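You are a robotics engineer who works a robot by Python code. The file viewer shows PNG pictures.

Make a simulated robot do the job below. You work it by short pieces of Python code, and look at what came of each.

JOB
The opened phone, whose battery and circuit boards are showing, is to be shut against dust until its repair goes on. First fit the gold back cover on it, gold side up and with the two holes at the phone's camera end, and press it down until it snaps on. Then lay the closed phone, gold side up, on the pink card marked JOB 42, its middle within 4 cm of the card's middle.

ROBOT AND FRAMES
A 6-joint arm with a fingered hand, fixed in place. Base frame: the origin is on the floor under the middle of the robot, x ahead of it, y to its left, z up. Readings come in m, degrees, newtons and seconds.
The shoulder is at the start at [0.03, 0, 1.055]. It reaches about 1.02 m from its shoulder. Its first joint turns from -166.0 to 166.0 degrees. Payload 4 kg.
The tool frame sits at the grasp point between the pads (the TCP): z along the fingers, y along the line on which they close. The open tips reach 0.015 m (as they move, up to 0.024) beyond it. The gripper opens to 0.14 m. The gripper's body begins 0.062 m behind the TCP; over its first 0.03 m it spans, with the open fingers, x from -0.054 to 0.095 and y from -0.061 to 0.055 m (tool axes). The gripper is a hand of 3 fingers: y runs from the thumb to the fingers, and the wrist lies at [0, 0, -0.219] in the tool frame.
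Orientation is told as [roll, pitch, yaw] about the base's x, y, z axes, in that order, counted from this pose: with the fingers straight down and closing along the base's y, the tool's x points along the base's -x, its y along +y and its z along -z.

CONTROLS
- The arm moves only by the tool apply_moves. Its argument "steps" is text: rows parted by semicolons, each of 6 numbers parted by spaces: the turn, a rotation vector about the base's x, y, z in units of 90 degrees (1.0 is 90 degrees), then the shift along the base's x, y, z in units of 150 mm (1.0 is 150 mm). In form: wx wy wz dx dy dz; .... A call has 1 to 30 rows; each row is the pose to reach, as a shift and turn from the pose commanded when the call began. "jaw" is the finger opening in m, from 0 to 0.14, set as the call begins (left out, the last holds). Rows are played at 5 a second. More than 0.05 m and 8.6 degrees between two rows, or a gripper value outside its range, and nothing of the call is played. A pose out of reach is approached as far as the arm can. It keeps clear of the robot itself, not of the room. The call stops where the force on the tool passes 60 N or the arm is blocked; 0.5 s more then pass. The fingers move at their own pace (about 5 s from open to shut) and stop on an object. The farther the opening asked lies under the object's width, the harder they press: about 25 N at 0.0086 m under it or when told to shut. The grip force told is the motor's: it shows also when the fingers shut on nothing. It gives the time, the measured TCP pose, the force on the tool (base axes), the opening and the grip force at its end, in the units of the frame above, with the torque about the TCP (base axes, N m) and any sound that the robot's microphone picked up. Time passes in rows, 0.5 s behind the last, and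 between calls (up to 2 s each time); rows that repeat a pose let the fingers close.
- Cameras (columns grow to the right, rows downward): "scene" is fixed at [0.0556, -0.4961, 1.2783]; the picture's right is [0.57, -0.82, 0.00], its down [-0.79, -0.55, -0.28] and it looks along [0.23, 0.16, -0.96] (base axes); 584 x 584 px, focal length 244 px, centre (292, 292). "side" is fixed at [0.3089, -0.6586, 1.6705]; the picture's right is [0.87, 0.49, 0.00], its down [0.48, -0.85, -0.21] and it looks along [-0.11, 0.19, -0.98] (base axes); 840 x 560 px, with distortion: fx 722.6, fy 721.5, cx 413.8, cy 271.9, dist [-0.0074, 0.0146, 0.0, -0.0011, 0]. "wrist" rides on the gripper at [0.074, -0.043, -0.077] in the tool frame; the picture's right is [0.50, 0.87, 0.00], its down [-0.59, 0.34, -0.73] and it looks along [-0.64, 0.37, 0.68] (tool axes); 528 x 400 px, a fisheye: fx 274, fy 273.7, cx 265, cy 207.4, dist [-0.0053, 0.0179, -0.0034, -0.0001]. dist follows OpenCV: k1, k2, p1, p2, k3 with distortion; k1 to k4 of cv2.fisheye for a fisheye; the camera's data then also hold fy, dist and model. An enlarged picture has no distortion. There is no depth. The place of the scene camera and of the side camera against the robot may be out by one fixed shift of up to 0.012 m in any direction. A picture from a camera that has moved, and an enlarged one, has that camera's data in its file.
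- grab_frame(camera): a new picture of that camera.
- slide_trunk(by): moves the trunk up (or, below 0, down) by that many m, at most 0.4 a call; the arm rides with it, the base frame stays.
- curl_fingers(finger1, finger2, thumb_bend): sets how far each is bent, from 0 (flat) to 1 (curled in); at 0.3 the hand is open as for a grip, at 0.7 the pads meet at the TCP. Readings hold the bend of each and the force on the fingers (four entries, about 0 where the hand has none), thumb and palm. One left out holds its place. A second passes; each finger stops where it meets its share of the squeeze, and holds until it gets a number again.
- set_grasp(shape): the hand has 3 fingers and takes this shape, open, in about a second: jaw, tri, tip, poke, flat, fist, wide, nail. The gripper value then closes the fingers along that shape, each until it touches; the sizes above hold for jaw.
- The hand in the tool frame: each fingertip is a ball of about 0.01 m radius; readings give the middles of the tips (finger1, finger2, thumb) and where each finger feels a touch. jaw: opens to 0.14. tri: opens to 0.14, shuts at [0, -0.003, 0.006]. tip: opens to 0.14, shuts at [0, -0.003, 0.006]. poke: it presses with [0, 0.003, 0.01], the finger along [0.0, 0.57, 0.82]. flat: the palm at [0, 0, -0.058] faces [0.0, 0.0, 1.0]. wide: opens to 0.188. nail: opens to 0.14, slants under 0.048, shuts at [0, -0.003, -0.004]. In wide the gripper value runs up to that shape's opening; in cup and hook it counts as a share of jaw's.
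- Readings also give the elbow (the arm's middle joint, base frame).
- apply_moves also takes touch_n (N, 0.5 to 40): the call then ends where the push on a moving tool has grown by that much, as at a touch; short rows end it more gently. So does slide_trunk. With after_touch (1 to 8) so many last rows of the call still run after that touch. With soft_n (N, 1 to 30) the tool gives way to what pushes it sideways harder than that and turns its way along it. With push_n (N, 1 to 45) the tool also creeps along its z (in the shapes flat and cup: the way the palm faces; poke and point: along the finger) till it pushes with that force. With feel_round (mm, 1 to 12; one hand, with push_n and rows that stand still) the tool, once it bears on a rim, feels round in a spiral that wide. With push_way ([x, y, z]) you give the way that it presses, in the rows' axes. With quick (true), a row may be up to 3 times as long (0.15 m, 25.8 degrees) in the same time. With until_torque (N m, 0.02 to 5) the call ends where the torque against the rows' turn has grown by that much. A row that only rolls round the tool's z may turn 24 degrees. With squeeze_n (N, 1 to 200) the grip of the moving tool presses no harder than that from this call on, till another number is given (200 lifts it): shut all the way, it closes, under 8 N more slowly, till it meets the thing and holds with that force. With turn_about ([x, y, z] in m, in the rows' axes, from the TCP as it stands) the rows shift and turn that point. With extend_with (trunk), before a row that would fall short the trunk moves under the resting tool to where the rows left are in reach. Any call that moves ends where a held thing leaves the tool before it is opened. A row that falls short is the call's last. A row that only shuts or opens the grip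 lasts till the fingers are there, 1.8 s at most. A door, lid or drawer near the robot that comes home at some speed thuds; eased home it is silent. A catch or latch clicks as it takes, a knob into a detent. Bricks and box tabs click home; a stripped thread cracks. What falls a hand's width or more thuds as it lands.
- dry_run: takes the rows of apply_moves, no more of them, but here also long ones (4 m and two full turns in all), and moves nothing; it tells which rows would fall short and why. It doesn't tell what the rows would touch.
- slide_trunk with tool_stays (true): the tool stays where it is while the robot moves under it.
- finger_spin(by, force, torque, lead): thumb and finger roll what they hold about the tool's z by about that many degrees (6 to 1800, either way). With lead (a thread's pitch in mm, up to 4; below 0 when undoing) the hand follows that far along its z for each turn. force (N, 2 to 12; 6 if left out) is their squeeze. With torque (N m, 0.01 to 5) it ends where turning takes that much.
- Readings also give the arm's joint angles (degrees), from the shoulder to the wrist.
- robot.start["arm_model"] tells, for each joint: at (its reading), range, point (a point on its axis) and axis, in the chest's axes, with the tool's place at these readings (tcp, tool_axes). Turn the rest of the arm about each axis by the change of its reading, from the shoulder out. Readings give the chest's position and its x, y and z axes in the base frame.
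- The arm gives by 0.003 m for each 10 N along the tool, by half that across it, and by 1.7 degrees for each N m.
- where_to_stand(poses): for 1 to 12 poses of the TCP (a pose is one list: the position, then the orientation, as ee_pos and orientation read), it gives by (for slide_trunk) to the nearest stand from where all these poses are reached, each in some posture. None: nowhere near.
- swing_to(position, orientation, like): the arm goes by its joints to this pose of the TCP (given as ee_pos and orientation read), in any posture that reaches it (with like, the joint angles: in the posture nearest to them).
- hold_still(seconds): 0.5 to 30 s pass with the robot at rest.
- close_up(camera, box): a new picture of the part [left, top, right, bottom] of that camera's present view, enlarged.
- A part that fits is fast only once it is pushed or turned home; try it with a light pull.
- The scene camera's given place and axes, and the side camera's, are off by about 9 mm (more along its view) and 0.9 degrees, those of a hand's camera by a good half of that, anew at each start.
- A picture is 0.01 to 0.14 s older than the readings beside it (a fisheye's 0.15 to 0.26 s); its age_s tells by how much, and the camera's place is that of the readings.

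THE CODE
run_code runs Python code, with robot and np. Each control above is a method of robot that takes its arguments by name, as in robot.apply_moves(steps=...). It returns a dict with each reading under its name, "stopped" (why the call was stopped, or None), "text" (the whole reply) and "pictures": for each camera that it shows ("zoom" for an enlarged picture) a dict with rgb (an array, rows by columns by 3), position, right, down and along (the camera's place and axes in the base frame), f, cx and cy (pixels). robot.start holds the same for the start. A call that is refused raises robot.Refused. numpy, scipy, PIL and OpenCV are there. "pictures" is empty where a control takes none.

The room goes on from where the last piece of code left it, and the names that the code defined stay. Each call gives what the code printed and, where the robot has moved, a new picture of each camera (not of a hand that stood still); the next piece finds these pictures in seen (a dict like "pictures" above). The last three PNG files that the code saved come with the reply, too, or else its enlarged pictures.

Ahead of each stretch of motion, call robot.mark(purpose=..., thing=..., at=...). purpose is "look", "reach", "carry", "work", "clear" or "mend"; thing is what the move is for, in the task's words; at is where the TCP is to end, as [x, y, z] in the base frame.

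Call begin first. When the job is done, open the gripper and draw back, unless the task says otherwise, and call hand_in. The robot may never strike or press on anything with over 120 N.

Request:
begin()

```text
The code runs in /workdir/runs/start0.
time_s: 0.0
ee_pos: [0.154, -0.2881, 0.9698]
orientation: [0.1, 0.0, 0.0]
force: [0.7, 0.1, 0.1]
wrist_torque: [0.01, 0.05, -0.02]
opening: 0.1399
gripper_force: 0.1
shape: jaw
bend: [0.3, 0.3, 0.3]
finger forces: [0.0, 0.1, 0.0, 0.0, 0.1, 0.0]
fingertips: [[0.0704, 0.0405, 0.006], [-0.0697, 0.0393, 0.0066], [0.0003, -0.0798, 0.0067]]
joint angles: [66.8, -5.2, 0.0, 132.7, 0.0, 90.0, -156.8]
elbow: [0.0179, 0.0323, 1.419]
trunk travel left (down, up): [-0.054, 0.536]
chest position: [-0.0002, -0.0006, 1.0548]
chest axes: [[1.0, 0.0002, -0.0001], [-0.0002, 1.0, 0.0], [0.0001, 0.0, 1.0]]
at 0 s; pictures: scene, wrist, side
```

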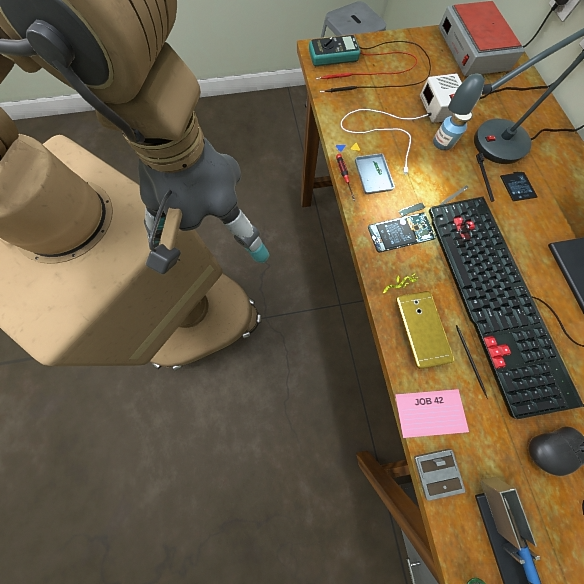

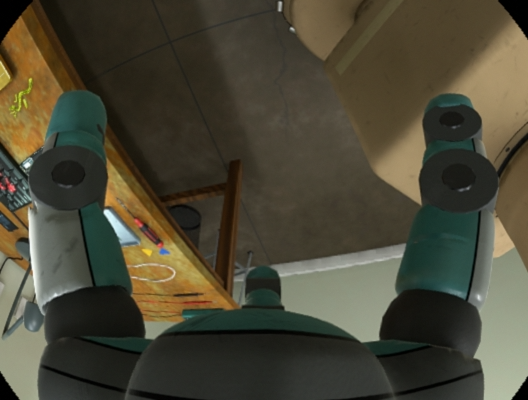

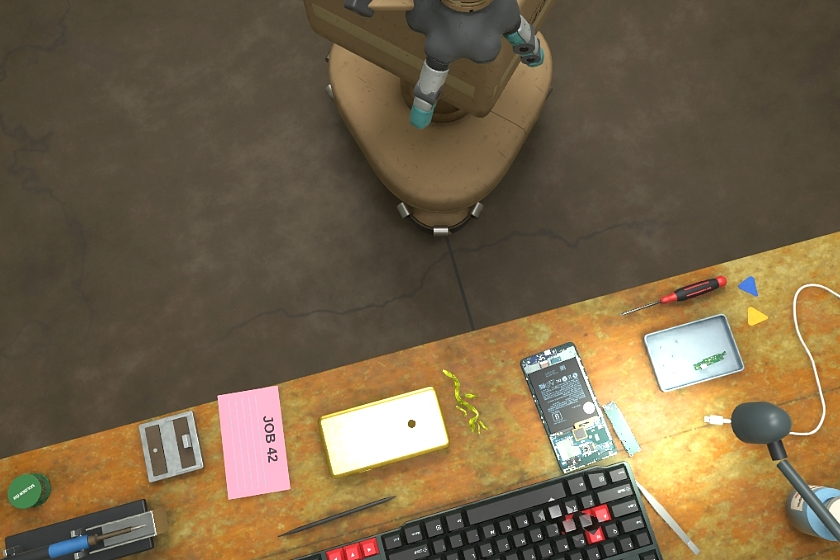

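```python
import json
print({k:(v if k not in('pictures','text') else None) for k,v in robot.start.items()})
for k,p in robot.start['pictures'].items():
    print(k,{a:b for a,b in p.items() if a!='rgb'})
from PIL import Image
Z={}
Z['s_ph']=robot.close_up(camera='side',box=[495,325,655,485])['pictures']['zoom']
Z['s_cv']=robot.close_up(camera='side',box=[305,350,465,510])['pictures']['zoom']
Z['c_ph']=robot.close_up(camera='scene',box=[355,180,455,280])['pictures']['zoom']
Z['c_cv']=robot.close_up(camera='scene',box=[375,280,475,380])['pictures']['zoom']
for k,p in Z.items():
    print(k,p['rgb'].shape,{a:b for a,b in p.items() if a!='rgb'})
    Image.fromarray(p['rgb']).save(k+'.png')
```

```text
{'stopped': None, 'text': None, 'time_s': 0.0, 'ee_pos': [0.154, -0.2881, 0.9698], 'orientation': [0.1, 0.0, 0.0], 'force': [0.7, 0.1, 0.1], 'wrist_torque': [0.01, 0.05, -0.02], 'opening': 0.1399, 'gripper_force': 0.1, 'shape': 'jaw', 'bend': [0.3, 0.3, 0.3], 'finger forces': [0.0, 0.1, 0.0, 0.0, 0.1, 0.0], 'fingertips': [[0.0704, 0.0405, 0.006], [-0.0697, 0.0393, 0.0066], [0.0003, -0.0798, 0.0067]], 'joint angles': [66.8, -5.2, 0.0, 132.7, 0.0, 90.0, -156.8], 'elbow': [0.0179, 0.0323, 1.419], 'trunk travel left (down, up)': [-0.054, 0.536], 'chest position': [-0.0002, -0.0006, 1.0548], 'chest axes': [[1.0, 0.0002, -0.0001], [-0.0002, 1.0, 0.0], [0.0001, 0.0, 1.0]], 'pictures': None, 'arm_model': {'at': [66.83, -5.24, 0.0, 132.71, -0.01, 89.99, -156.84], 'range': [[-164.0, 164.0], [-52.0, 84.0], [0.0, 0.0], [28.0, 167.0], [-164.0, 164.0], [-115.0, 115.0], [-172.0, 172.0]], 'point': [[0.0299, 0.0, -0.1654], [0.0299, 0.0, 0.0002], [0.026, 0.0092, 0.109], [0.0168, 0.0306, 0.3627], [0.114, -0.1964, 0.1348], [0.1533, -0.2883, 0.1348], [0.1533, -0.2884, 0.0698]], 'axis': [[0.0001,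 0.0, -1.0], [0.0, 0.0, 0.0], [0.0, 0.0, 0.0], [0.0, 0.0, 0.0], [0.3935, -0.9193, 0.0], [0.9193, 0.3935, -0.0001], [0.0, -0.0001, -1.0]], 'slides': [False, False, False, False, False, False, False], 'tcp': [0.1533, -0.2884, -0.0842], 'tool_axes': [[-1.0, -0.0001, 0.0], [-0.0002, 1.0, -0.0001], [0.0, -0.0001, -1.0]]}}
scene {'position': array([ 0.0556, -0.4961,  1.2783]), 'right': array([ 0.5699, -0.8217,  0.    ]), 'down': array([-0.7897, -0.5477, -0.2764]), 'along': array([ 0.2271,  0.1575, -0.961 ]), 'f': 244.1, 'cx': 292.0, 'cy': 292.0, 'age_s': 0.086}
wrist {'position': array([ 0.0798, -0.3319,  1.0491]), 'right': array([-5.001e-01,  8.660e-01,  3.000e-04]), 'down': array([0.5873, 0.339 , 0.735 ]), 'along': array([ 0.6363,  0.3678, -0.6781]), 'f': 274.0, 'cx': 265.0, 'cy': 207.4, 'fy': 273.7, 'dist': array([-0.0053,  0.0179, -0.0034, -0.0001]), 'model': 'fisheye', 'age_s': 0.223}
side {'position': array([ 0.3089, -0.6586,  1.6705]), 'right': array([0.8692, 0.4945, 0.    ]), 'down': array([ 0.4831, -0.8492, -0.2132]), 'along': array([-0.1054,  0.1853, -0.977 ]), 'f': 722.6, 'cx': 413.8, 'cy': 271.9, 'fy': 721.5, 'dist': array([-0.0074,  0.0146,  0.    , -0.0011,  0.    ]), 'model': 'radial', 'age_s': 0.092}
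s_ph (564, 840, 3) {'position': array([ 0.3089, -0.6586,  1.6705]), 'right': array([0.8692, 0.4945, 0.    ]), 'down': array([ 0.4831, -0.8492, -0.2132]), 'along': array([-0.1054,  0.1853, -0.977 ]), 'f': 2538.8, 'cx': -147.4, 'cy': -186.9, 'age_s': 0.092}
s_cv (564, 840, 3) {'position': array([ 0.3089, -0.6586,  1.6705]), 'right': array([0.8692, 0.4945, 0.    ]), 'down': array([ 0.4831, -0.8492, -0.2132]), 'along': array([-0.1054,  0.1853, -0.977 ]), 'f': 2541.3, 'cx': 520.8, 'cy': -275.3, 'age_s': 0.092}
c_ph (584, 584, 3) {'position': array([ 0.0556, -0.4961,  1.2783]), 'right': array([ 0.5699, -0.8217,  0.    ]), 'down': array([-0.7897, -0.5477, -0.2764]), 'along': array([ 0.2271,  0.1575, -0.961 ]), 'f': 1425.7, 'cx': -367.9, 'cy': 654.1, 'age_s': 0.086}
c_cv (584, 584, 3) {'position': array([ 0.0556, -0.4961,  1.2783]), 'right': array([ 0.5699, -0.8217,  0.    ]), 'down': array([-0.7897, -0.5477, -0.2764]), 'along': array([ 0.2271,  0.1575, -0.961 ]), 'f': 1425.7, 'cx': -484.7, 'cy': 70.1, 'age_s': 0.086}
at 0 s; pictures: s_cv.png, c_ph.png, c_cv.png
```

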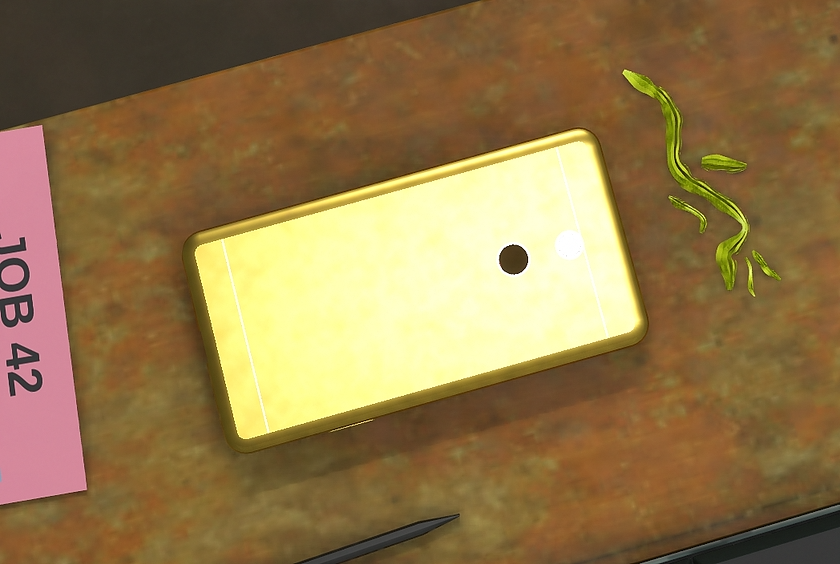

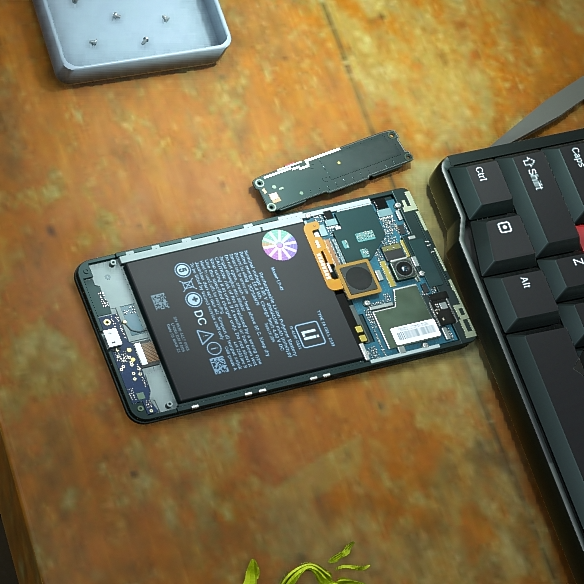

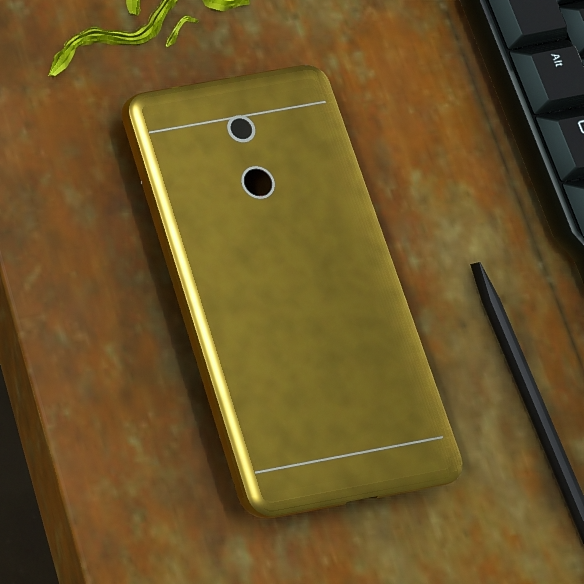

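View /workdir/runs/start0/s_ph.png

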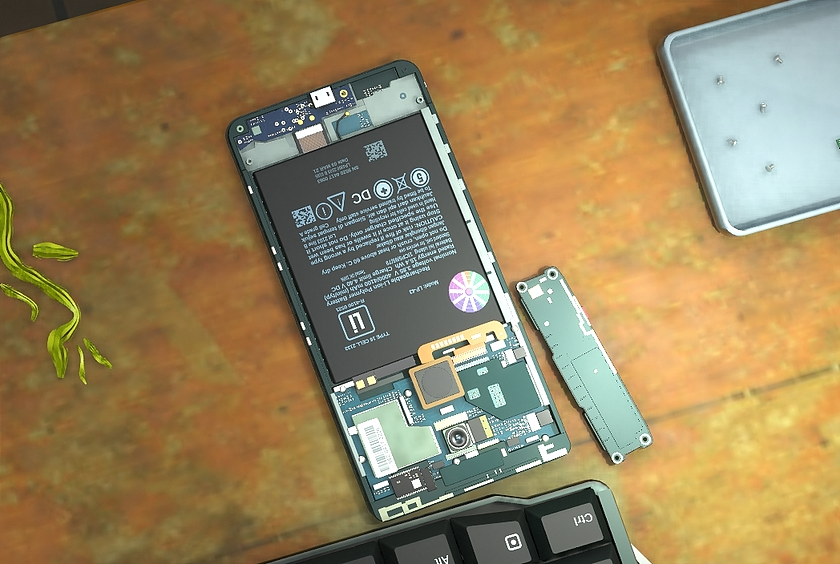

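```python
import cv2
np.set_printoptions(precision=4,suppress=True,linewidth=150)
def ray(p,uv):
    u,v=uv
    fx=p['f'];fy=p.get('fy',fx)
    K=np.array([[fx,0,p['cx']],[0,fy,p['cy']],[0,0,1.]])
    pt=np.array([[[u,v]]],float)
    if p.get('model')=='fisheye':
        x,y=cv2.fisheye.undistortPoints(pt,K,np.array(p['dist'],float))[0,0]
    elif p.get('model')=='radial':
        x,y=cv2.undistortPoints(pt,K,np.array(p['dist'],float))[0,0]
    else:
        x,y=(u-p['cx'])/fx,(v-p['cy'])/fy
    d=x*np.array(p['right'])+y*np.array(p['down'])+np.array(p['along'])
    return np.array(p['position']),d/np.linalg.norm(d)
def onz(p,uv,z):
    o,d=ray(p,uv);return o+d*(z-o[2])/d[2]
def tri(obs):
    A=np.zeros((3,3));b=np.zeros(3);R=[]
    for p,uv in obs:
        o,d=ray(p,uv);M=np.eye(3)-np.outer(d,d);A+=M;b+=M@o;R.append((o,M))
    X=np.linalg.solve(A,b)
    return X,[np.linalg.norm(M@(X-o)) for o,M in R]
def proj(p,X):
    X=np.atleast_2d(X)-np.array(p['position'])
    c=np.stack([X@np.array(p['right']),X@np.array(p['down']),X@np.array(p['along'])],1)
    fx=p['f'];fy=p.get('fy',fx)
    if p.get('model')=='fisheye':
        r=np.hypot(c[:,0],c[:,1]);th=np.arctan2(r,c[:,2]);k=p['dist']
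        td=th*(1+k[0]*th**2+k[1]*th**4+k[2]*th**6+k[3]*th**8)
        x=c[:,0]/r*td;y=c[:,1]/r*td
    else:
        x=c[:,0]/c[:,2];y=c[:,1]/c[:,2]
        if p.get('model')=='radial':
            k1,k2,p1,p2,k3=p['dist'];r2=x*x+y*y;s=1+k1*r2+k2*r2**2+k3*r2**3
            x,y=x*s+2*p1*x*y+p2*(r2+2*x*x),y*s+p1*(r2+2*y*y)+2*p2*x*y
    return np.stack([fx*x+p['cx'],fy*y+p['cy']],1)
for n,a,b in [('hole',(513.5,259),(258,182)),('camhole',(569,244.5),(241,128.5)),('l1a',(558,148),(150,132)),('l1b',(607,336),(325,102)),('l2a',(222,239),(256,472)),('l2b',(268,431),(442,437))]:
    print(n,tri([(Z['s_cv'],a),(Z['c_cv'],b)]))
for n,a,b in [('lens',(459,439),(404,268)),('fp',(436,382),(358,279)),('holo',(468,291),(279.5,244)),('b1',(522,287),(259,183)),('b2',(552,273),(271,207)),('b3',(645,439),(393,135)),('b4',(617,458),(408,157)),('screw',(240,128),(141,408)),('qr',(375,151),(159,301))]:
    print(n,tri([(Z['s_ph'],a),(Z['c_ph'],b)]))
for n,a,b in [('b1',(552,273),(259,183)),('b2',(522,287),(271,207))]:
    print(n,tri([(Z['s_ph'],a),(Z['c_ph'],b)]))
Z['s_cd']=robot.close_up(camera='side',box=[180,370,340,510])['pictures']['zoom']
Z['c_cd']=robot.close_up(camera='scene',box=[380,365,480,465])['pictures']['zoom']
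for k in ['s_cd','c_cd']: Image.fromarray(Z[k]['rgb']).save(k+'.png')
```

```text
hole (array([ 0.3009, -0.6574,  0.7617]), [np.float64(0.004275294425828573), np.float64(0.004275294425828791)])
camhole (array([ 0.3156, -0.6433,  0.7614]), [np.float64(0.0040149334071359856), np.float64(0.00401493340713629)])
l1a (array([ 0.2957, -0.6162,  0.7599]), [np.float64(0.0041785966630675945), np.float64(0.004178596663067721)])
l1b (array([ 0.3422, -0.664 ,  0.7625]), [np.float64(0.004170393149499788), np.float64(0.004170393149499855)])
l2a (array([ 0.2078, -0.7021,  0.7636]), [np.float64(0.0050988754391150855), np.float64(0.005098875439115191)])
l2b (array([ 0.2551, -0.7497,  0.7646]), [np.float64(0.005088643917756784), np.float64(0.00508864391775661)])
lens (array([ 0.5062, -0.5769,  0.7472]), [np.float64(0.0028458391126782285), np.float64(0.002845839112678028)])
fp (array([ 0.4903, -0.5634,  0.7474]), [np.float64(0.0028061846731780274), np.float64(0.002806184673177979)])
holo (array([ 0.4862, -0.5289,  0.7474]), [np.float64(0.002332169111485892), np.float64(0.0023321691114859934)])
b1 (array([ 0.5038, -0.513 ,  0.7489]), [np.float64(0.003217222307814525), np.float64(0.0032172223078143452)])
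b2 (array([ 0.5089, -0.5127,  0.7403]), [np.float64(0.008048732118536555), np.float64(0.008048732118536628)])
b3 (array([ 0.5639, -0.5442,  0.7456]), [np.float64(0.0027236923531287665), np.float64(0.0027236923531288345)])
b4 (array([ 0.5585, -0.5547,  0.7446]), [np.float64(0.002595320119770404), np.float64(0.002595320119770529)])
screw (array([ 0.3884, -0.5177,  0.7442]), [np.float64(0.002745785868350512), np.float64(0.002745785868350515)])
qr (array([ 0.435 , -0.5004,  0.7449]), [np.float64(0.002117183406128587), np.float64(0.002117183406128691)])
b1 (array([ 0.5102, -0.5079,  0.7444]), [np.float64(0.0023365316479939616), np.float64(0.002336531647994018)])
b2 (array([ 0.5031, -0.5177,  0.7438]), [np.float64(0.0024169533569406033), np.float64(0.0024169533569406553)])
at 0 s; pictures: s_cd.png, c_cd.png
```

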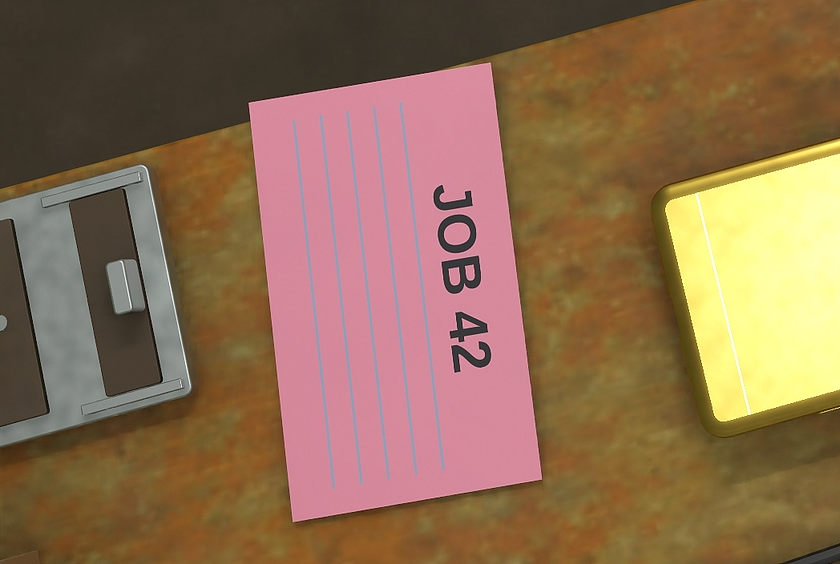

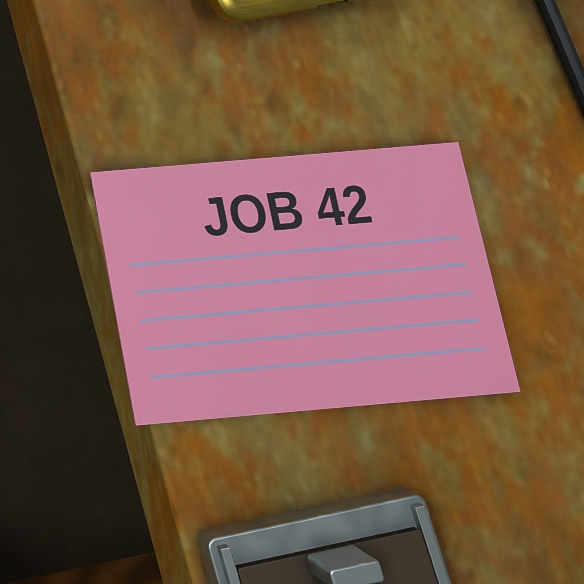

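```python
for n,a,b in [('c1',(491,63),(90.5,172)),('c2',(542,479.5),(458.5,142)),('c3',(293,521.5),(520,391.5)),('c4',(248.5,102),(135.5,425))]:
    print(n,tri([(Z['s_cd'],a),(Z['c_cd'],b)]))
Z['s_h']=robot.close_up(camera='side',box=[370,0,570,140])['pictures']['zoom']
Z['c_h']=robot.close_up(camera='scene',box=[125,135,285,295])['pictures']['zoom']
Z['w_0']=robot.close_up(camera='wrist',box=[0,20,140,160])['pictures']['zoom']
for k in ['s_h','c_h','w_0']: Image.fromarray(Z[k]['rgb']).save(k+'.png')
from scipy.spatial.transform import Rotation as Rot
R0=np.diag([-1.,1,-1])
def Rof(o): return Rot.from_euler('xyz',o,degrees=True).as_matrix()@R0
def tips(r): return np.array(r['ee_pos'])+np.array(r['fingertips'])@Rof(r['orientation']).T
T=tips(robot.start);print(T)
for k in ['s_h','c_h']: print(proj(Z[k],T))
print(proj(robot.start['pictures']['wrist'],T))
print({a:b for a,b in Z['w_0'].items() if a!='rgb'})
```

```text
c1 (array([ 0.1277, -0.7007,  0.744 ]), [np.float64(0.005695688104294435), np.float64(0.005695688104294298)])
c2 (array([ 0.2086, -0.7996,  0.7476]), [np.float64(0.005640999665705298), np.float64(0.005640999665705357)])
c3 (array([ 0.1487, -0.847 ,  0.7496]), [np.float64(0.006139164675629204), np.float64(0.0061391646756292825)])
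c4 (array([ 0.0677, -0.7481,  0.7477]), [np.float64(0.006281546739957689), np.float64(0.006281546739957883)])
[[ 0.0836 -0.2476  0.9639]
 [ 0.2237 -0.2488  0.9633]
 [ 0.1537 -0.3679  0.963 ]]
[[220.7076 -33.2393]
 [674.183  203.113 ]
 [227.2331 442.9258]]
[[127.0676 390.2399]
 [357.5539 148.1635]
 [481.9939 416.9031]]
[[441.9772 128.2417]
 [264.9769 280.8436]
 [ 95.0055 127.3886]]
{'position': array([ 0.0798, -0.3319,  1.0491]), 'right': array([-0.5001,  0.866 ,  0.0003]), 'down': array([0.5873, 0.339 , 0.735 ]), 'along': array([ 0.6363,  0.3678, -0.6781]), 'f': 270.0, 'cx': 578.7, 'cy': 578.7, 'age_s': 0.223}
at 0 s; pictures: s_h.png, c_h.png, w_0.png
```

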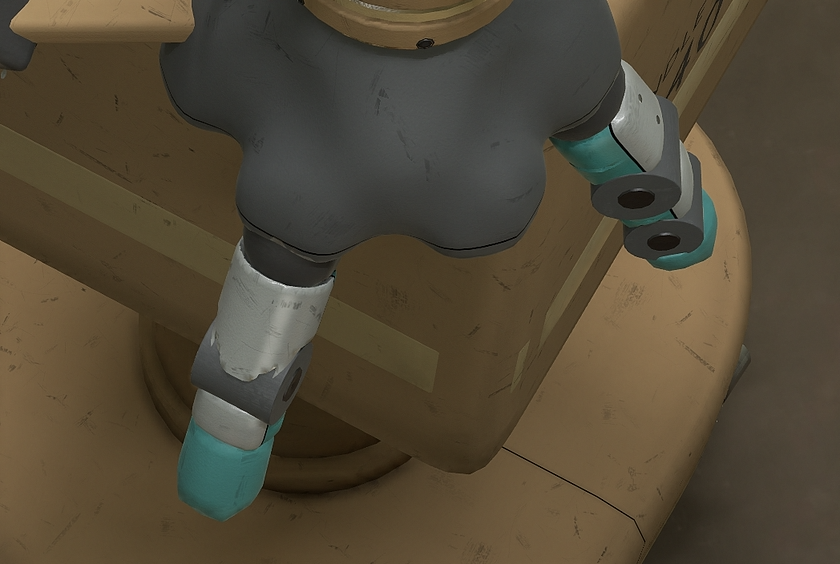

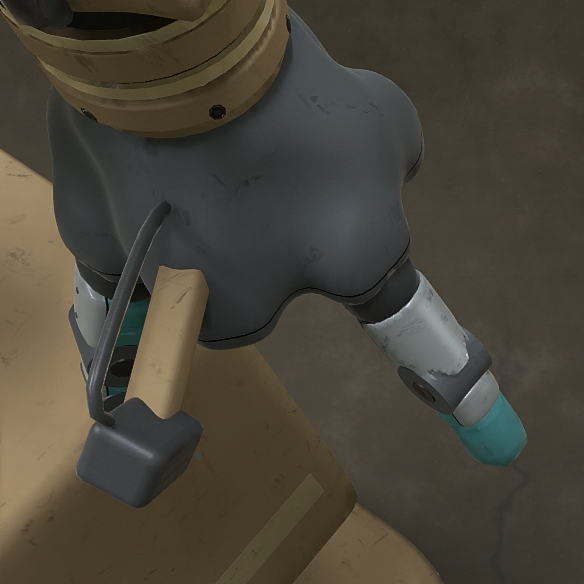

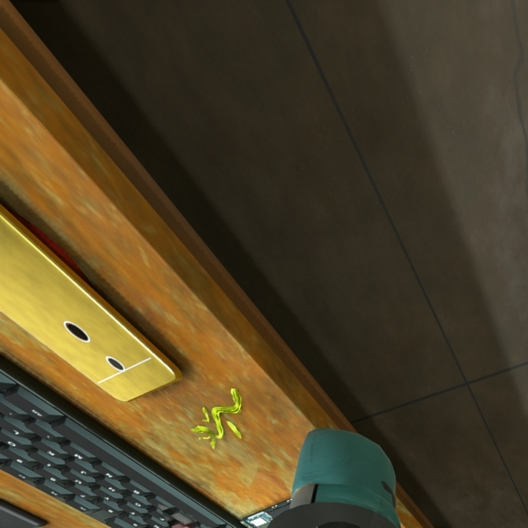

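```python
Z['w_1']=robot.close_up(camera='wrist',box=[0,0,70,90])['pictures']['zoom']
Z['c_kb']=robot.close_up(camera='scene',box=[340,170,540,420])['pictures']['zoom']
Z['s_all']=robot.close_up(camera='side',box=[420,280,840,560])['pictures']['zoom']
for k in ['w_1','c_kb','s_all']: Image.fromarray(Z[k]['rgb']).save(k+'.png')
im=Z['w_1']['rgb'].astype(float)/255
Image.fromarray((im**0.6*255).astype(np.uint8)).resize((1056,int(1056*im.shape[0]/im.shape[1])),Image.LANCZOS).save('w_1.png')
```

```text
at 0 s; pictures: c_kb.png, s_all.png, w_1.png
```

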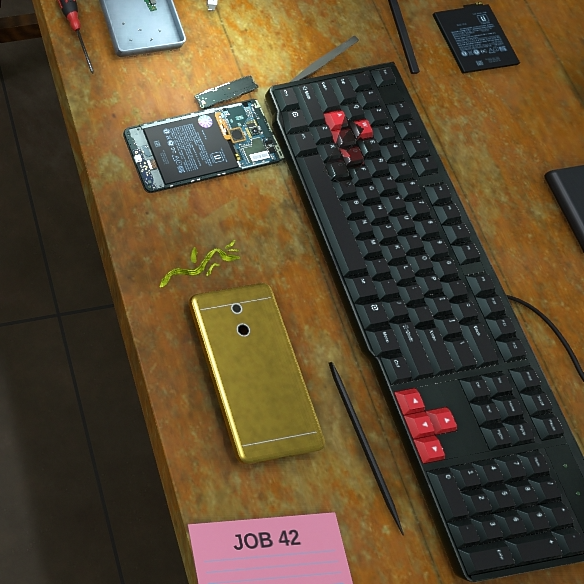

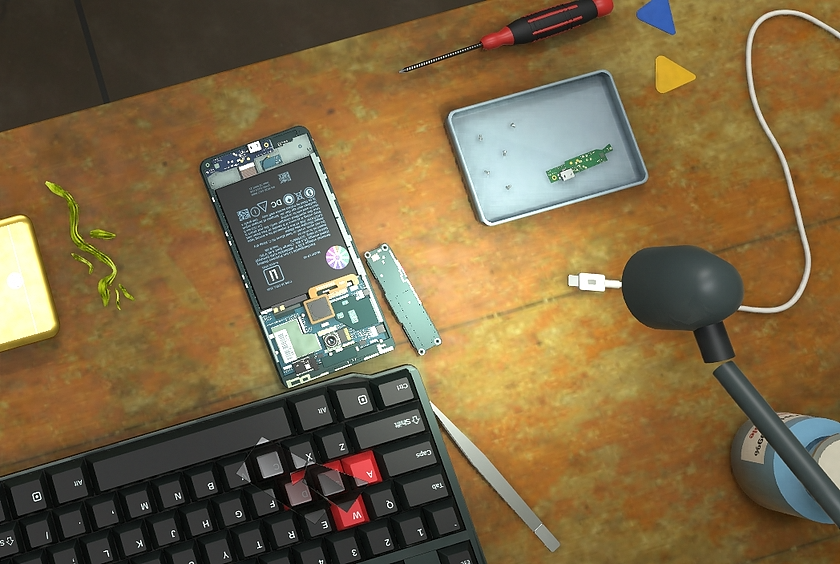

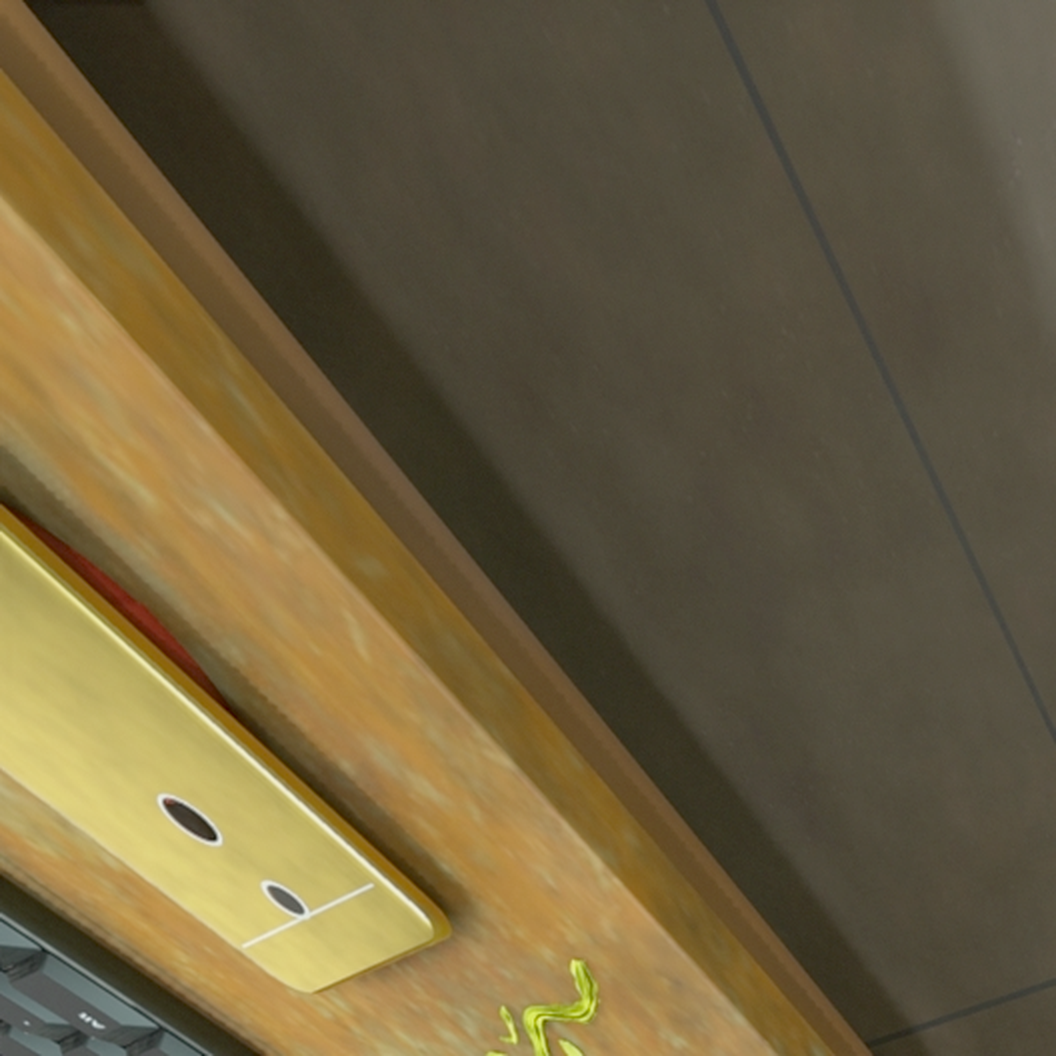

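```python
Z['w_2']=robot.close_up(camera='wrist',box=[95,185,195,285])['pictures']['zoom']
Z['c_2']=robot.close_up(camera='scene',box=[325,120,425,220])['pictures']['zoom']
Z['s_2']=robot.close_up(camera='side',box=[600,265,800,405])['pictures']['zoom']
for k in ['w_2','c_2','s_2']: Image.fromarray(Z[k]['rgb']).save(k+'.png')
S0=robot.start['pictures']
print('lamp',tri([(S0['side'],(761,423)),(S0['scene'],(466,95))]))
```

```text
lamp (array([ 0.595 , -0.4898,  0.9652]), [np.float64(0.0005044827284843286), np.float64(0.0005044827284844483)])
at 0 s; pictures: w_2.png, c_2.png, s_2.png
```

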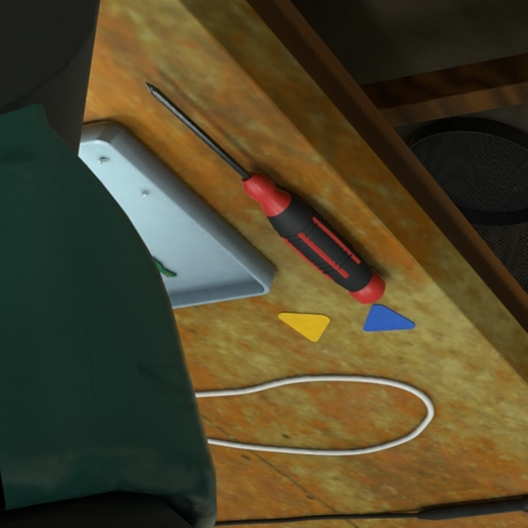

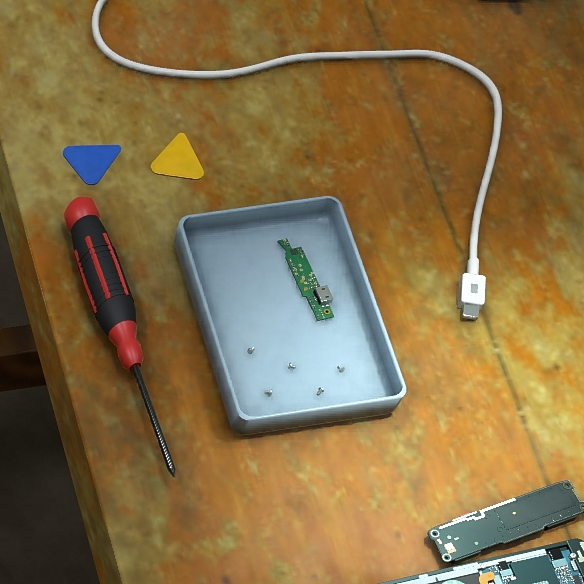

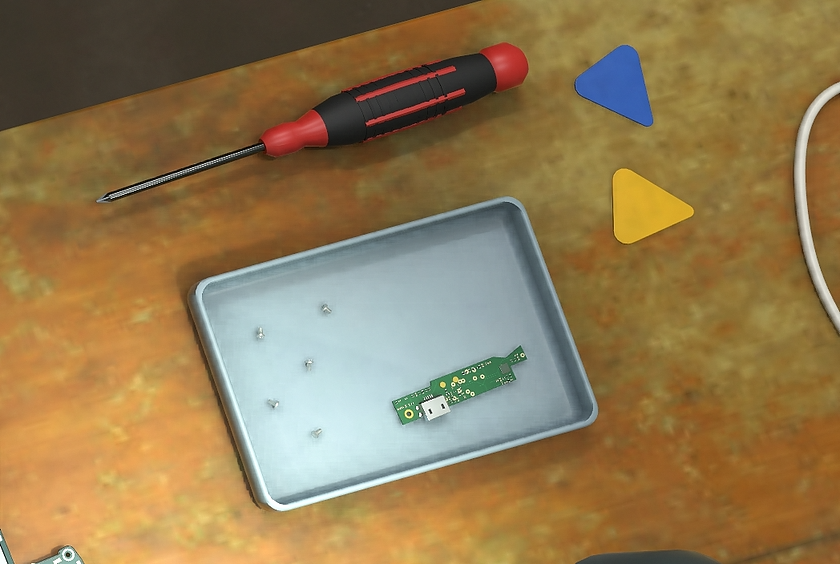

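```python
from scipy.optimize import least_squares
def cen(p,seed,tol=35):
    im=p['rgb'].astype(float);c=im[seed[1],seed[0]]
    m=(np.linalg.norm(im-c,axis=2)<tol).astype(np.uint8)
    n,l=cv2.connectedComponents(cv2.morphologyEx(m,cv2.MORPH_OPEN,np.ones((3,3))));ys,xs=np.nonzero(l==l[seed[1],seed[0]])
    return (xs.mean(),ys.mean()),len(xs)
for k,s in [('w_2',(385,320)),('w_2',(308,324)),('c_2',(92,160)),('c_2',(179,160)),('s_2',(617,85)),('s_2',(645,207))]: print(k,cen(Z[k],s))
for k in ['side','scene','wrist']: Z[k+'0']=S0[k]
camof=lambda k: 'side' if k.startswith('s_') or k.startswith('side') else ('scene' if k.startswith('c_') or k.startswith('scene') else 'wrist')
OBS={
'hole':[('s_cv',(513.5,259)),('c_cv',(258,182)),('w_1',(189.5/2,819.5/2))],
'camhole':[('s_cv',(569,244.5)),('c_cv',(241,128.5)),('w_1',(284/2,898/2))],
'l1a':[('s_cv',(558,148)),('c_cv',(150,132)),('w_1',(373/2,885/2))],
'l1b':[('s_cv',(607,336)),('c_cv',(325,102)),('w_1',(243/2,946/2))],
'l2a':[('s_cv',(222,239)),('c_cv',(256,472))],
'l2b':[('s_cv',(268,431)),('c_cv',(442,437))],
'lens':[('s_ph',(459,439)),('c_ph',(404,268))],
'fp':[('s_ph',(436,382)),('c_ph',(358,279))],
'holo':[('s_ph',(468,291)),('c_ph',(279.5,244))],
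'b1':[('s_ph',(552,273)),('c_ph',(259,183))],
'b2':[('s_ph',(522,287)),('c_ph',(271,207))],
'b3':[('s_ph',(645,439)),('c_ph',(393,135))],
'b4':[('s_ph',(617,458)),('c_ph',(408,157))],
'screw':[('s_ph',(240,128)),('c_ph',(141,408))],
'qr':[('s_ph',(375,151)),('c_ph',(159,301))],
'c1':[('s_cd',(491,63)),('c_cd',(90.5,172))],
'c2':[('s_cd',(542,479.5)),('c_cd',(458.5,142))],
'c3':[('s_cd',(293,521.5)),('c_cd',(520,391.5))],
'c4':[('s_cd',(248.5,102)),('c_cd',(135.5,425))],
'blue':[(k,cen(Z[k],s)[0]) for k,s in [('w_2',(385,320)),('c_2',(92,160)),('s_2',(617,85))]],
'yel':[(k,cen(Z[k],s,25)[0]) for k,s in [('w_2',(308,324)),('c_2',(179,160)),('s_2',(645,207))]],
'sd':[('w_2',(146,82.5)),('c_2',(173.5,476)),('s_2',(96,202))],
'sc1':[('w_2',(104,160)),('c_2',(268,392.5)),('s_2',(260,333))],
'sc2':[('w_2',(145,192.5)),('c_2',(250.5,350)),('s_2',(326,309))],
}
for n in OBS: print(n,tri([(Z[k],uv) for k,uv in OBS[n]]))
Z['s_fl']=robot.close_up(camera='side',box=[380,180,560,330])['pictures']['zoom']
Z['c_fl']=robot.close_up(camera='scene',box=[225,250,365,390])['pictures']['zoom']
Z['w_fl']=robot.close_up(camera='wrist',box=[150,0,320,120])['pictures']['zoom']
for k in ['s_fl','c_fl','w_fl']:
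    im=Z[k]['rgb'].astype(float)/255
    Image.fromarray((im**0.6*255).astype(np.uint8)).save(k+'.png')
```

```text
w_2 ((np.float64(385.3312182741117), np.float64(319.9238578680203)), 788)
w_2 ((np.float64(306.2191283292978), np.float64(323.82929782082323)), 826)
c_2 ((np.float64(90.85176991150442), np.float64(160.1165191740413)), 1356)
c_2 ((np.float64(178.1627576403696), np.float64(159.20753375977256)), 1407)
s_2 ((np.float64(617.6149458071877), np.float64(84.77666856816886)), 3506)
s_2 ((np.float64(643.1840822956145), np.float64(206.94964807796427)), 3694)
hole (array([ 0.2992, -0.6579,  0.764 ]), [np.float64(0.005760648529109069), np.float64(0.0029104984398905073), np.float64(0.0029365986854376297)])
camhole (array([ 0.3138, -0.6439,  0.7637]), [np.float64(0.005528288177634141), np.float64(0.0026341308450758324), np.float64(0.0029647102601592034)])
l1a (array([ 0.294 , -0.6168,  0.7629]), [np.float64(0.005605832463318564), np.float64(0.0029190312731038766), np.float64(0.002739011991404716)])
l1b (array([ 0.3408, -0.6646,  0.7638]), [np.float64(0.005447767418819519), np.float64(0.0029655684872300684), np.float64(0.002581267054515857)])
l2a (array([ 0.2078, -0.7021,  0.7636]), [np.float64(0.0050988754391150855), np.float64(0.005098875439115191)])
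l2b (array([ 0.2551, -0.7497,  0.7646]), [np.float64(0.005088643917756784), np.float64(0.00508864391775661)])
lens (array([ 0.5062, -0.5769,  0.7472]), [np.float64(0.0028458391126782285), np.float64(0.002845839112678028)])
fp (array([ 0.4903, -0.5634,  0.7474]), [np.float64(0.0028061846731780274), np.float64(0.002806184673177979)])
holo (array([ 0.4862, -0.5289,  0.7474]), [np.float64(0.002332169111485892), np.float64(0.0023321691114859934)])
b1 (array([ 0.5102, -0.5079,  0.7444]), [np.float64(0.0023365316479939616), np.float64(0.002336531647994018)])
b2 (array([ 0.5031, -0.5177,  0.7438]), [np.float64(0.0024169533569406033), np.float64(0.0024169533569406553)])
b3 (array([ 0.5639, -0.5442,  0.7456]), [np.float64(0.0027236923531287665), np.float64(0.0027236923531288345)])
b4 (array([ 0.5585, -0.5547,  0.7446]), [np.float64(0.002595320119770404), np.float64(0.002595320119770529)])
screw (array([ 0.3884, -0.5177,  0.7442]), [np.float64(0.002745785868350512), np.float64(0.002745785868350515)])
qr (array([ 0.435 , -0.5004,  0.7449]), [np.float64(0.002117183406128587), np.float64(0.002117183406128691)])
c1 (array([ 0.1277, -0.7007,  0.744 ]), [np.float64(0.005695688104294435), np.float64(0.005695688104294298)])
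c2 (array([ 0.2086, -0.7996,  0.7476]), [np.float64(0.005640999665705298), np.float64(0.005640999665705357)])
c3 (array([ 0.1487, -0.847 ,  0.7496]), [np.float64(0.006139164675629204), np.float64(0.0061391646756292825)])
c4 (array([ 0.0677, -0.7481,  0.7477]), [np.float64(0.006281546739957689), np.float64(0.006281546739957883)])
blue (array([ 0.6006, -0.2818,  0.7411]), [np.float64(0.0009465211678843078), np.float64(0.00043110376881443503), np.float64(0.000759327529787339)])
yel (array([ 0.624 , -0.3152,  0.7413]), [np.float64(0.0011007809915650343), np.float64(0.0002042428466330642), np.float64(0.0011771143418700318)])
sd (array([ 0.4679, -0.4034,  0.7483]), [np.float64(0.001017902037959718), np.float64(0.0008591209784955914), np.float64(0.001593296893482506)])
sc1 (array([ 0.533 , -0.4146,  0.7434]), [np.float64(0.0010237899023545554), np.float64(0.0010163530317062787), np.float64(0.0019462889656271193)])
sc2 (array([ 0.5481, -0.3972,  0.7434]), [np.float64(0.0012699348469161263), np.float64(0.0006899168112112762), np.float64(0.0018825076818559214)])
at 0 s; pictures: s_fl.png, c_fl.png, w_fl.png
```

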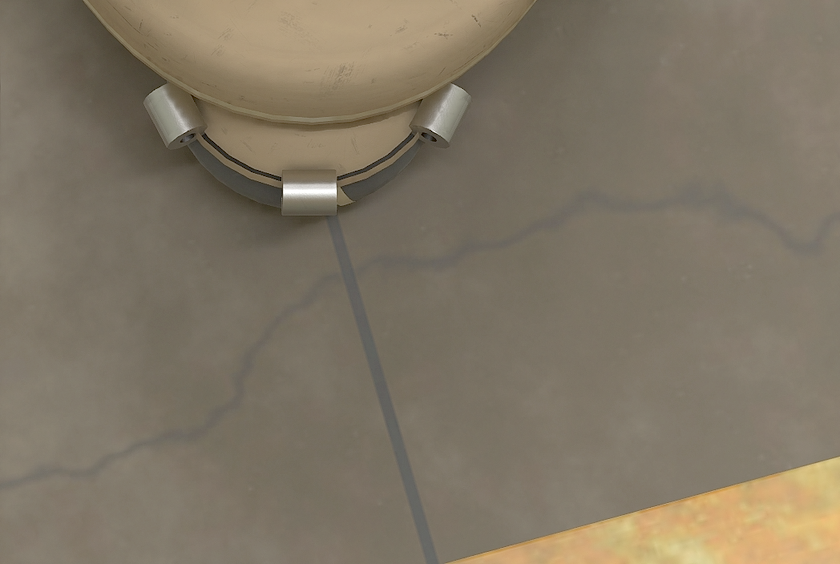

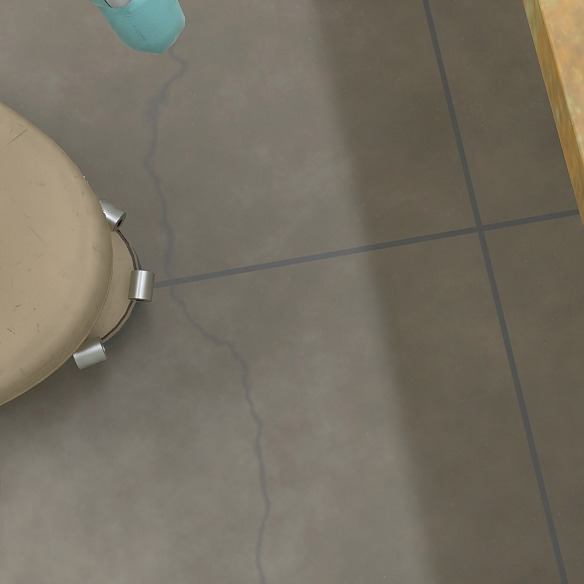

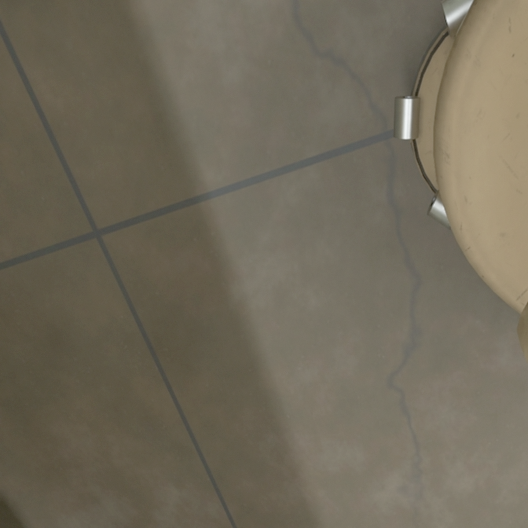

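```python
OBS.update({
'f1':[('c_fl',(480.5,228.5)),('w_fl',(98.5,233.5))],
'f2':[('s_fl',(347,272)),('c_fl',(171,283)),('w_fl',(388,135))],
'f3':[('s_fl',(810,248)),('c_fl',(184,64)),('w_fl',(391,382))],
'roller':[('s_fl',(309,192)),('c_fl',(141.5,286)),('w_fl',(407,117))],
})
SIG={'f2':3,'f3':4,'roller':3,'sd':2,'sc1':2,'sc2':2}
PLANES={'desk':['c1','c2','c3','c4','blue','yel'],'cover':['hole','camhole','l1a','l1b','l2a','l2b'],'board':['b1','b2','b3','b4']}
FLOOR=['f1','f2','f3']
KNOWN=[('s_h',(222,474),T[2],8),('c_h',(496,434),T[2],8),('s_h',(678,230),T[1],10)]
def corr(p,c):
    # c: rotvec (cam frame) + translation (cam frame)
    A=np.stack([p['right'],p['down'],p['along']],1).astype(float)
    U,_,Vt=np.linalg.svd(A);A=U@Vt
    q=dict(p);B=A@Rot.from_rotvec(c[:3]).as_matrix()
    q['right'],q['down'],q['along']=B.T
    q['position']=np.array(p['position'])+A@c[3:6]
    return q
CN=['side','scene','wrist']
def BA(verbose=True):
    names=list(OBS)
    X0=np.array([tri([(Z[k],uv) for k,uv in OBS[n]])[0] for n in names])
    def res(x,show=False):
        C={c:x[6*i:6*i+6] for i,c in enumerate(CN)};X=dict(zip(names,x[18:].reshape(-1,3)))
        P={};r=[]
        def cam(k):
            if k not in P:P[k]=corr(Z[k],C[camof(k)])
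            return P[k]
        for n in names:
            for k,uv in OBS[n]:
                e=(proj(cam(k),X[n])[0]-uv);r+=list(e/SIG.get(n,1.))
                if show and np.abs(e).max()>1.5:print('res',n,k,e)
        for k,uv,Xk,s in KNOWN:
            e=(proj(cam(k),Xk)[0]-uv);r+=list(e/s)
            if show:print('known',k,e)
        for pl,ns in PLANES.items():
            z=np.array([X[n][2] for n in ns]);r+=list((z-z.mean())/0.0004)
        r+=[X[n][2]/0.001 for n in FLOOR]
        for c in CN:
            w=0.55 if c=='wrist' else 1
            r+=list(C[c][:3]/np.radians(0.55*w))+list(C[c][3:]/(np.array([.005,.005,.008])*w*(1 if c=='wrist' else 1.3)))
        return np.array(r)
    s=least_squares(res,np.r_[np.zeros(18),X0.ravel()],x_scale=0.01)
    res(s.x,verbose)
    cov=np.linalg.inv(s.jac.T@s.jac);sd=np.sqrt(np.diag(cov))
    C={c:s.x[6*i:6*i+6] for i,c in enumerate(CN)};X=dict(zip(names,s.x[18:].reshape(-1,3)));SD=dict(zip(names,sd[18:].reshape(-1,3)))
    if verbose:
        print('cost',s.cost,len(s.fun)-len(s.x))
        for c in CN:print(c,np.degrees(C[c][:3]),C[c][3:])
        for n in names:print(n,X[n],SD[n])
    return C,X
C,X=BA()
```

```text
res f3 c_fl [0.8949 1.7925]
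known s_h [ 8.971  -1.8201]
known c_h [-6.0783 -0.0614]
known s_h [-1.9383  2.4099]
cost 8.557430762583017 77
side [ 0.4569 -0.0379  0.1164] [-0.0008 -0.0012 -0.0004]
scene [0.3154 0.0867 0.1309] [-0.0047 -0.0058  0.0078]
wrist [-0.5038  0.0381 -0.1625] [0.0009 0.002  0.0035]
hole [ 0.2976 -0.6476  0.7708] [0.0022 0.003  0.0033]
camhole [ 0.3119 -0.6337  0.7708] [0.0022 0.0029 0.0033]
l1a [ 0.2923 -0.6069  0.7707] [0.0021 0.0027 0.0033]
l1b [ 0.3385 -0.6542  0.7707] [0.0024 0.003  0.0033]
l2a [ 0.2063 -0.6916  0.7708] [0.0021 0.0032 0.0033]
l2b [ 0.253  -0.7389  0.7707] [0.0023 0.0036 0.0033]
lens [ 0.4999 -0.569   0.7563] [0.0032 0.0028 0.0036]
fp [ 0.484  -0.5556  0.757 ] [0.003  0.0027 0.0036]
holo [ 0.4797 -0.5219  0.7577] [0.003  0.0026 0.0035]
b1 [ 0.5035 -0.5012  0.7544] [0.0031 0.0025 0.0035]
b2 [ 0.4963 -0.5108  0.7543] [0.0031 0.0026 0.0035]
b3 [ 0.557  -0.5369  0.7544] [0.0035 0.0028 0.0035]
b4 [ 0.5512 -0.5473  0.7542] [0.0035 0.0028 0.0035]
screw [ 0.3828 -0.5107  0.7568] [0.0024 0.0023 0.0035]
qr [ 0.4288 -0.4939  0.7568] [0.0026 0.0024 0.0035]
c1 [ 0.1276 -0.6898  0.7523] [0.0021 0.0032 0.0034]
c2 [ 0.2073 -0.7885  0.7523] [0.0024 0.0039 0.0034]
c3 [ 0.148  -0.8361  0.7523] [0.0025 0.0043 0.0034]
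c4 [ 0.0681 -0.7374  0.7524] [0.0024 0.0036 0.0034]
blue [ 0.5928 -0.279   0.7523] [0.0037 0.0026 0.0034]
yel [ 0.6161 -0.3117  0.7523] [0.0038 0.0026 0.0034]
sd [ 0.462  -0.3981  0.759 ] [0.0028 0.0022 0.0035]
sc1 [ 0.5264 -0.409   0.7538] [0.0032 0.0024 0.0035]
sc2 [ 0.5412 -0.3919  0.7539] [0.0033 0.0024 0.0035]
f1 [ 0.455  -0.5289 -0.    ] [0.0037 0.0036 0.001 ]
f2 [ 0.1725 -0.2443  0.    ] [0.0036 0.0036 0.001 ]
f3 [ 0.4213 -0.0848  0.    ] [0.0042 0.0041 0.001 ]
roller [ 0.1395 -0.2443  0.1284] [0.0032 0.0045 0.0158]
at 0 s; pictures: none, as the robot has not moved
```

```python
def CP(k): return corr(Z[k],C[camof(k)])
def ortho(p,c,ang,z,half=(0.1,0.065),res=0.0002,grid=True,gam=1.0):
    a=np.radians(ang);u=np.array([np.cos(a),np.sin(a),0]);v=np.array([-np.sin(a),np.cos(a),0])
    xs=np.arange(-half[0],half[0]+1e-9,res);ys=np.arange(half[1],-half[1]-1e-9,-res)
    G=np.array([c[0],c[1],z])+xs[None,:,None]*u+ys[:,None,None]*v
    uv=proj(p,G.reshape(-1,3)).reshape(len(ys),len(xs),2).astype(np.float32)
    im=cv2.remap(p['rgb'],uv[...,0],uv[...,1],cv2.INTER_CUBIC)
    im=((im/255.)**gam*255).astype(np.uint8)
    if grid:
        for gx in np.arange(-0.2,0.2,0.01):
            for gy in np.arange(-0.2,0.2,0.01):
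                cv2.circle(im,(int(round((gx+half[0])/res)),int(round((half[1]-gy)/res))),3 if abs(gx)+abs(gy)<1e-6 else 1,(255,0,255),-1)
    return im
cc=(X['l1a']+X['l1b']+X['l2a']+X['l2b'])/4
d=(X['l1a']+X['l1b']-X['l2a']-X['l2b']);ca=np.degrees(np.arctan2(d[1],d[0]));print(cc,ca)
u=d/np.linalg.norm(d);print('hole offs',(X['hole']-cc)@u,(X['camhole']-cc)@u, np.cross(u,X['hole']-cc)[2],np.cross(u,X['camhole']-cc)[2])
d=X['lens']-X['fp'];print(np.degrees(np.arctan2(d[1],d[0])),np.linalg.norm(d))
pc=np.mean([onz(CP('s_ph'),uv,0.757) for uv in [(220,118),(415,54),(574,455),(376,526)]],0);print(pc)
pa=-39.5
Image.fromarray(np.vstack([ortho(CP('s_cv'),cc,ca,0.7685),ortho(CP('c_cv'),cc,ca,0.7685)])).save('o1.png')
Image.fromarray(np.vstack([ortho(CP('s_ph'),pc,pa,0.757),ortho(CP('c_ph'),pc,pa,0.757)])).save('o2.png')
```

```text
[ 0.2725 -0.6729  0.7707] 44.629637748726836
hole offs 0.035652619424345604 0.05554597605664776 0.0004340295331577773 0.00019931260142903862
-40.08335672600488 0.020753959042929086
[ 0.4563 -0.5326  0.757 ]
at 0 s; pictures: o1.png, o2.png
```

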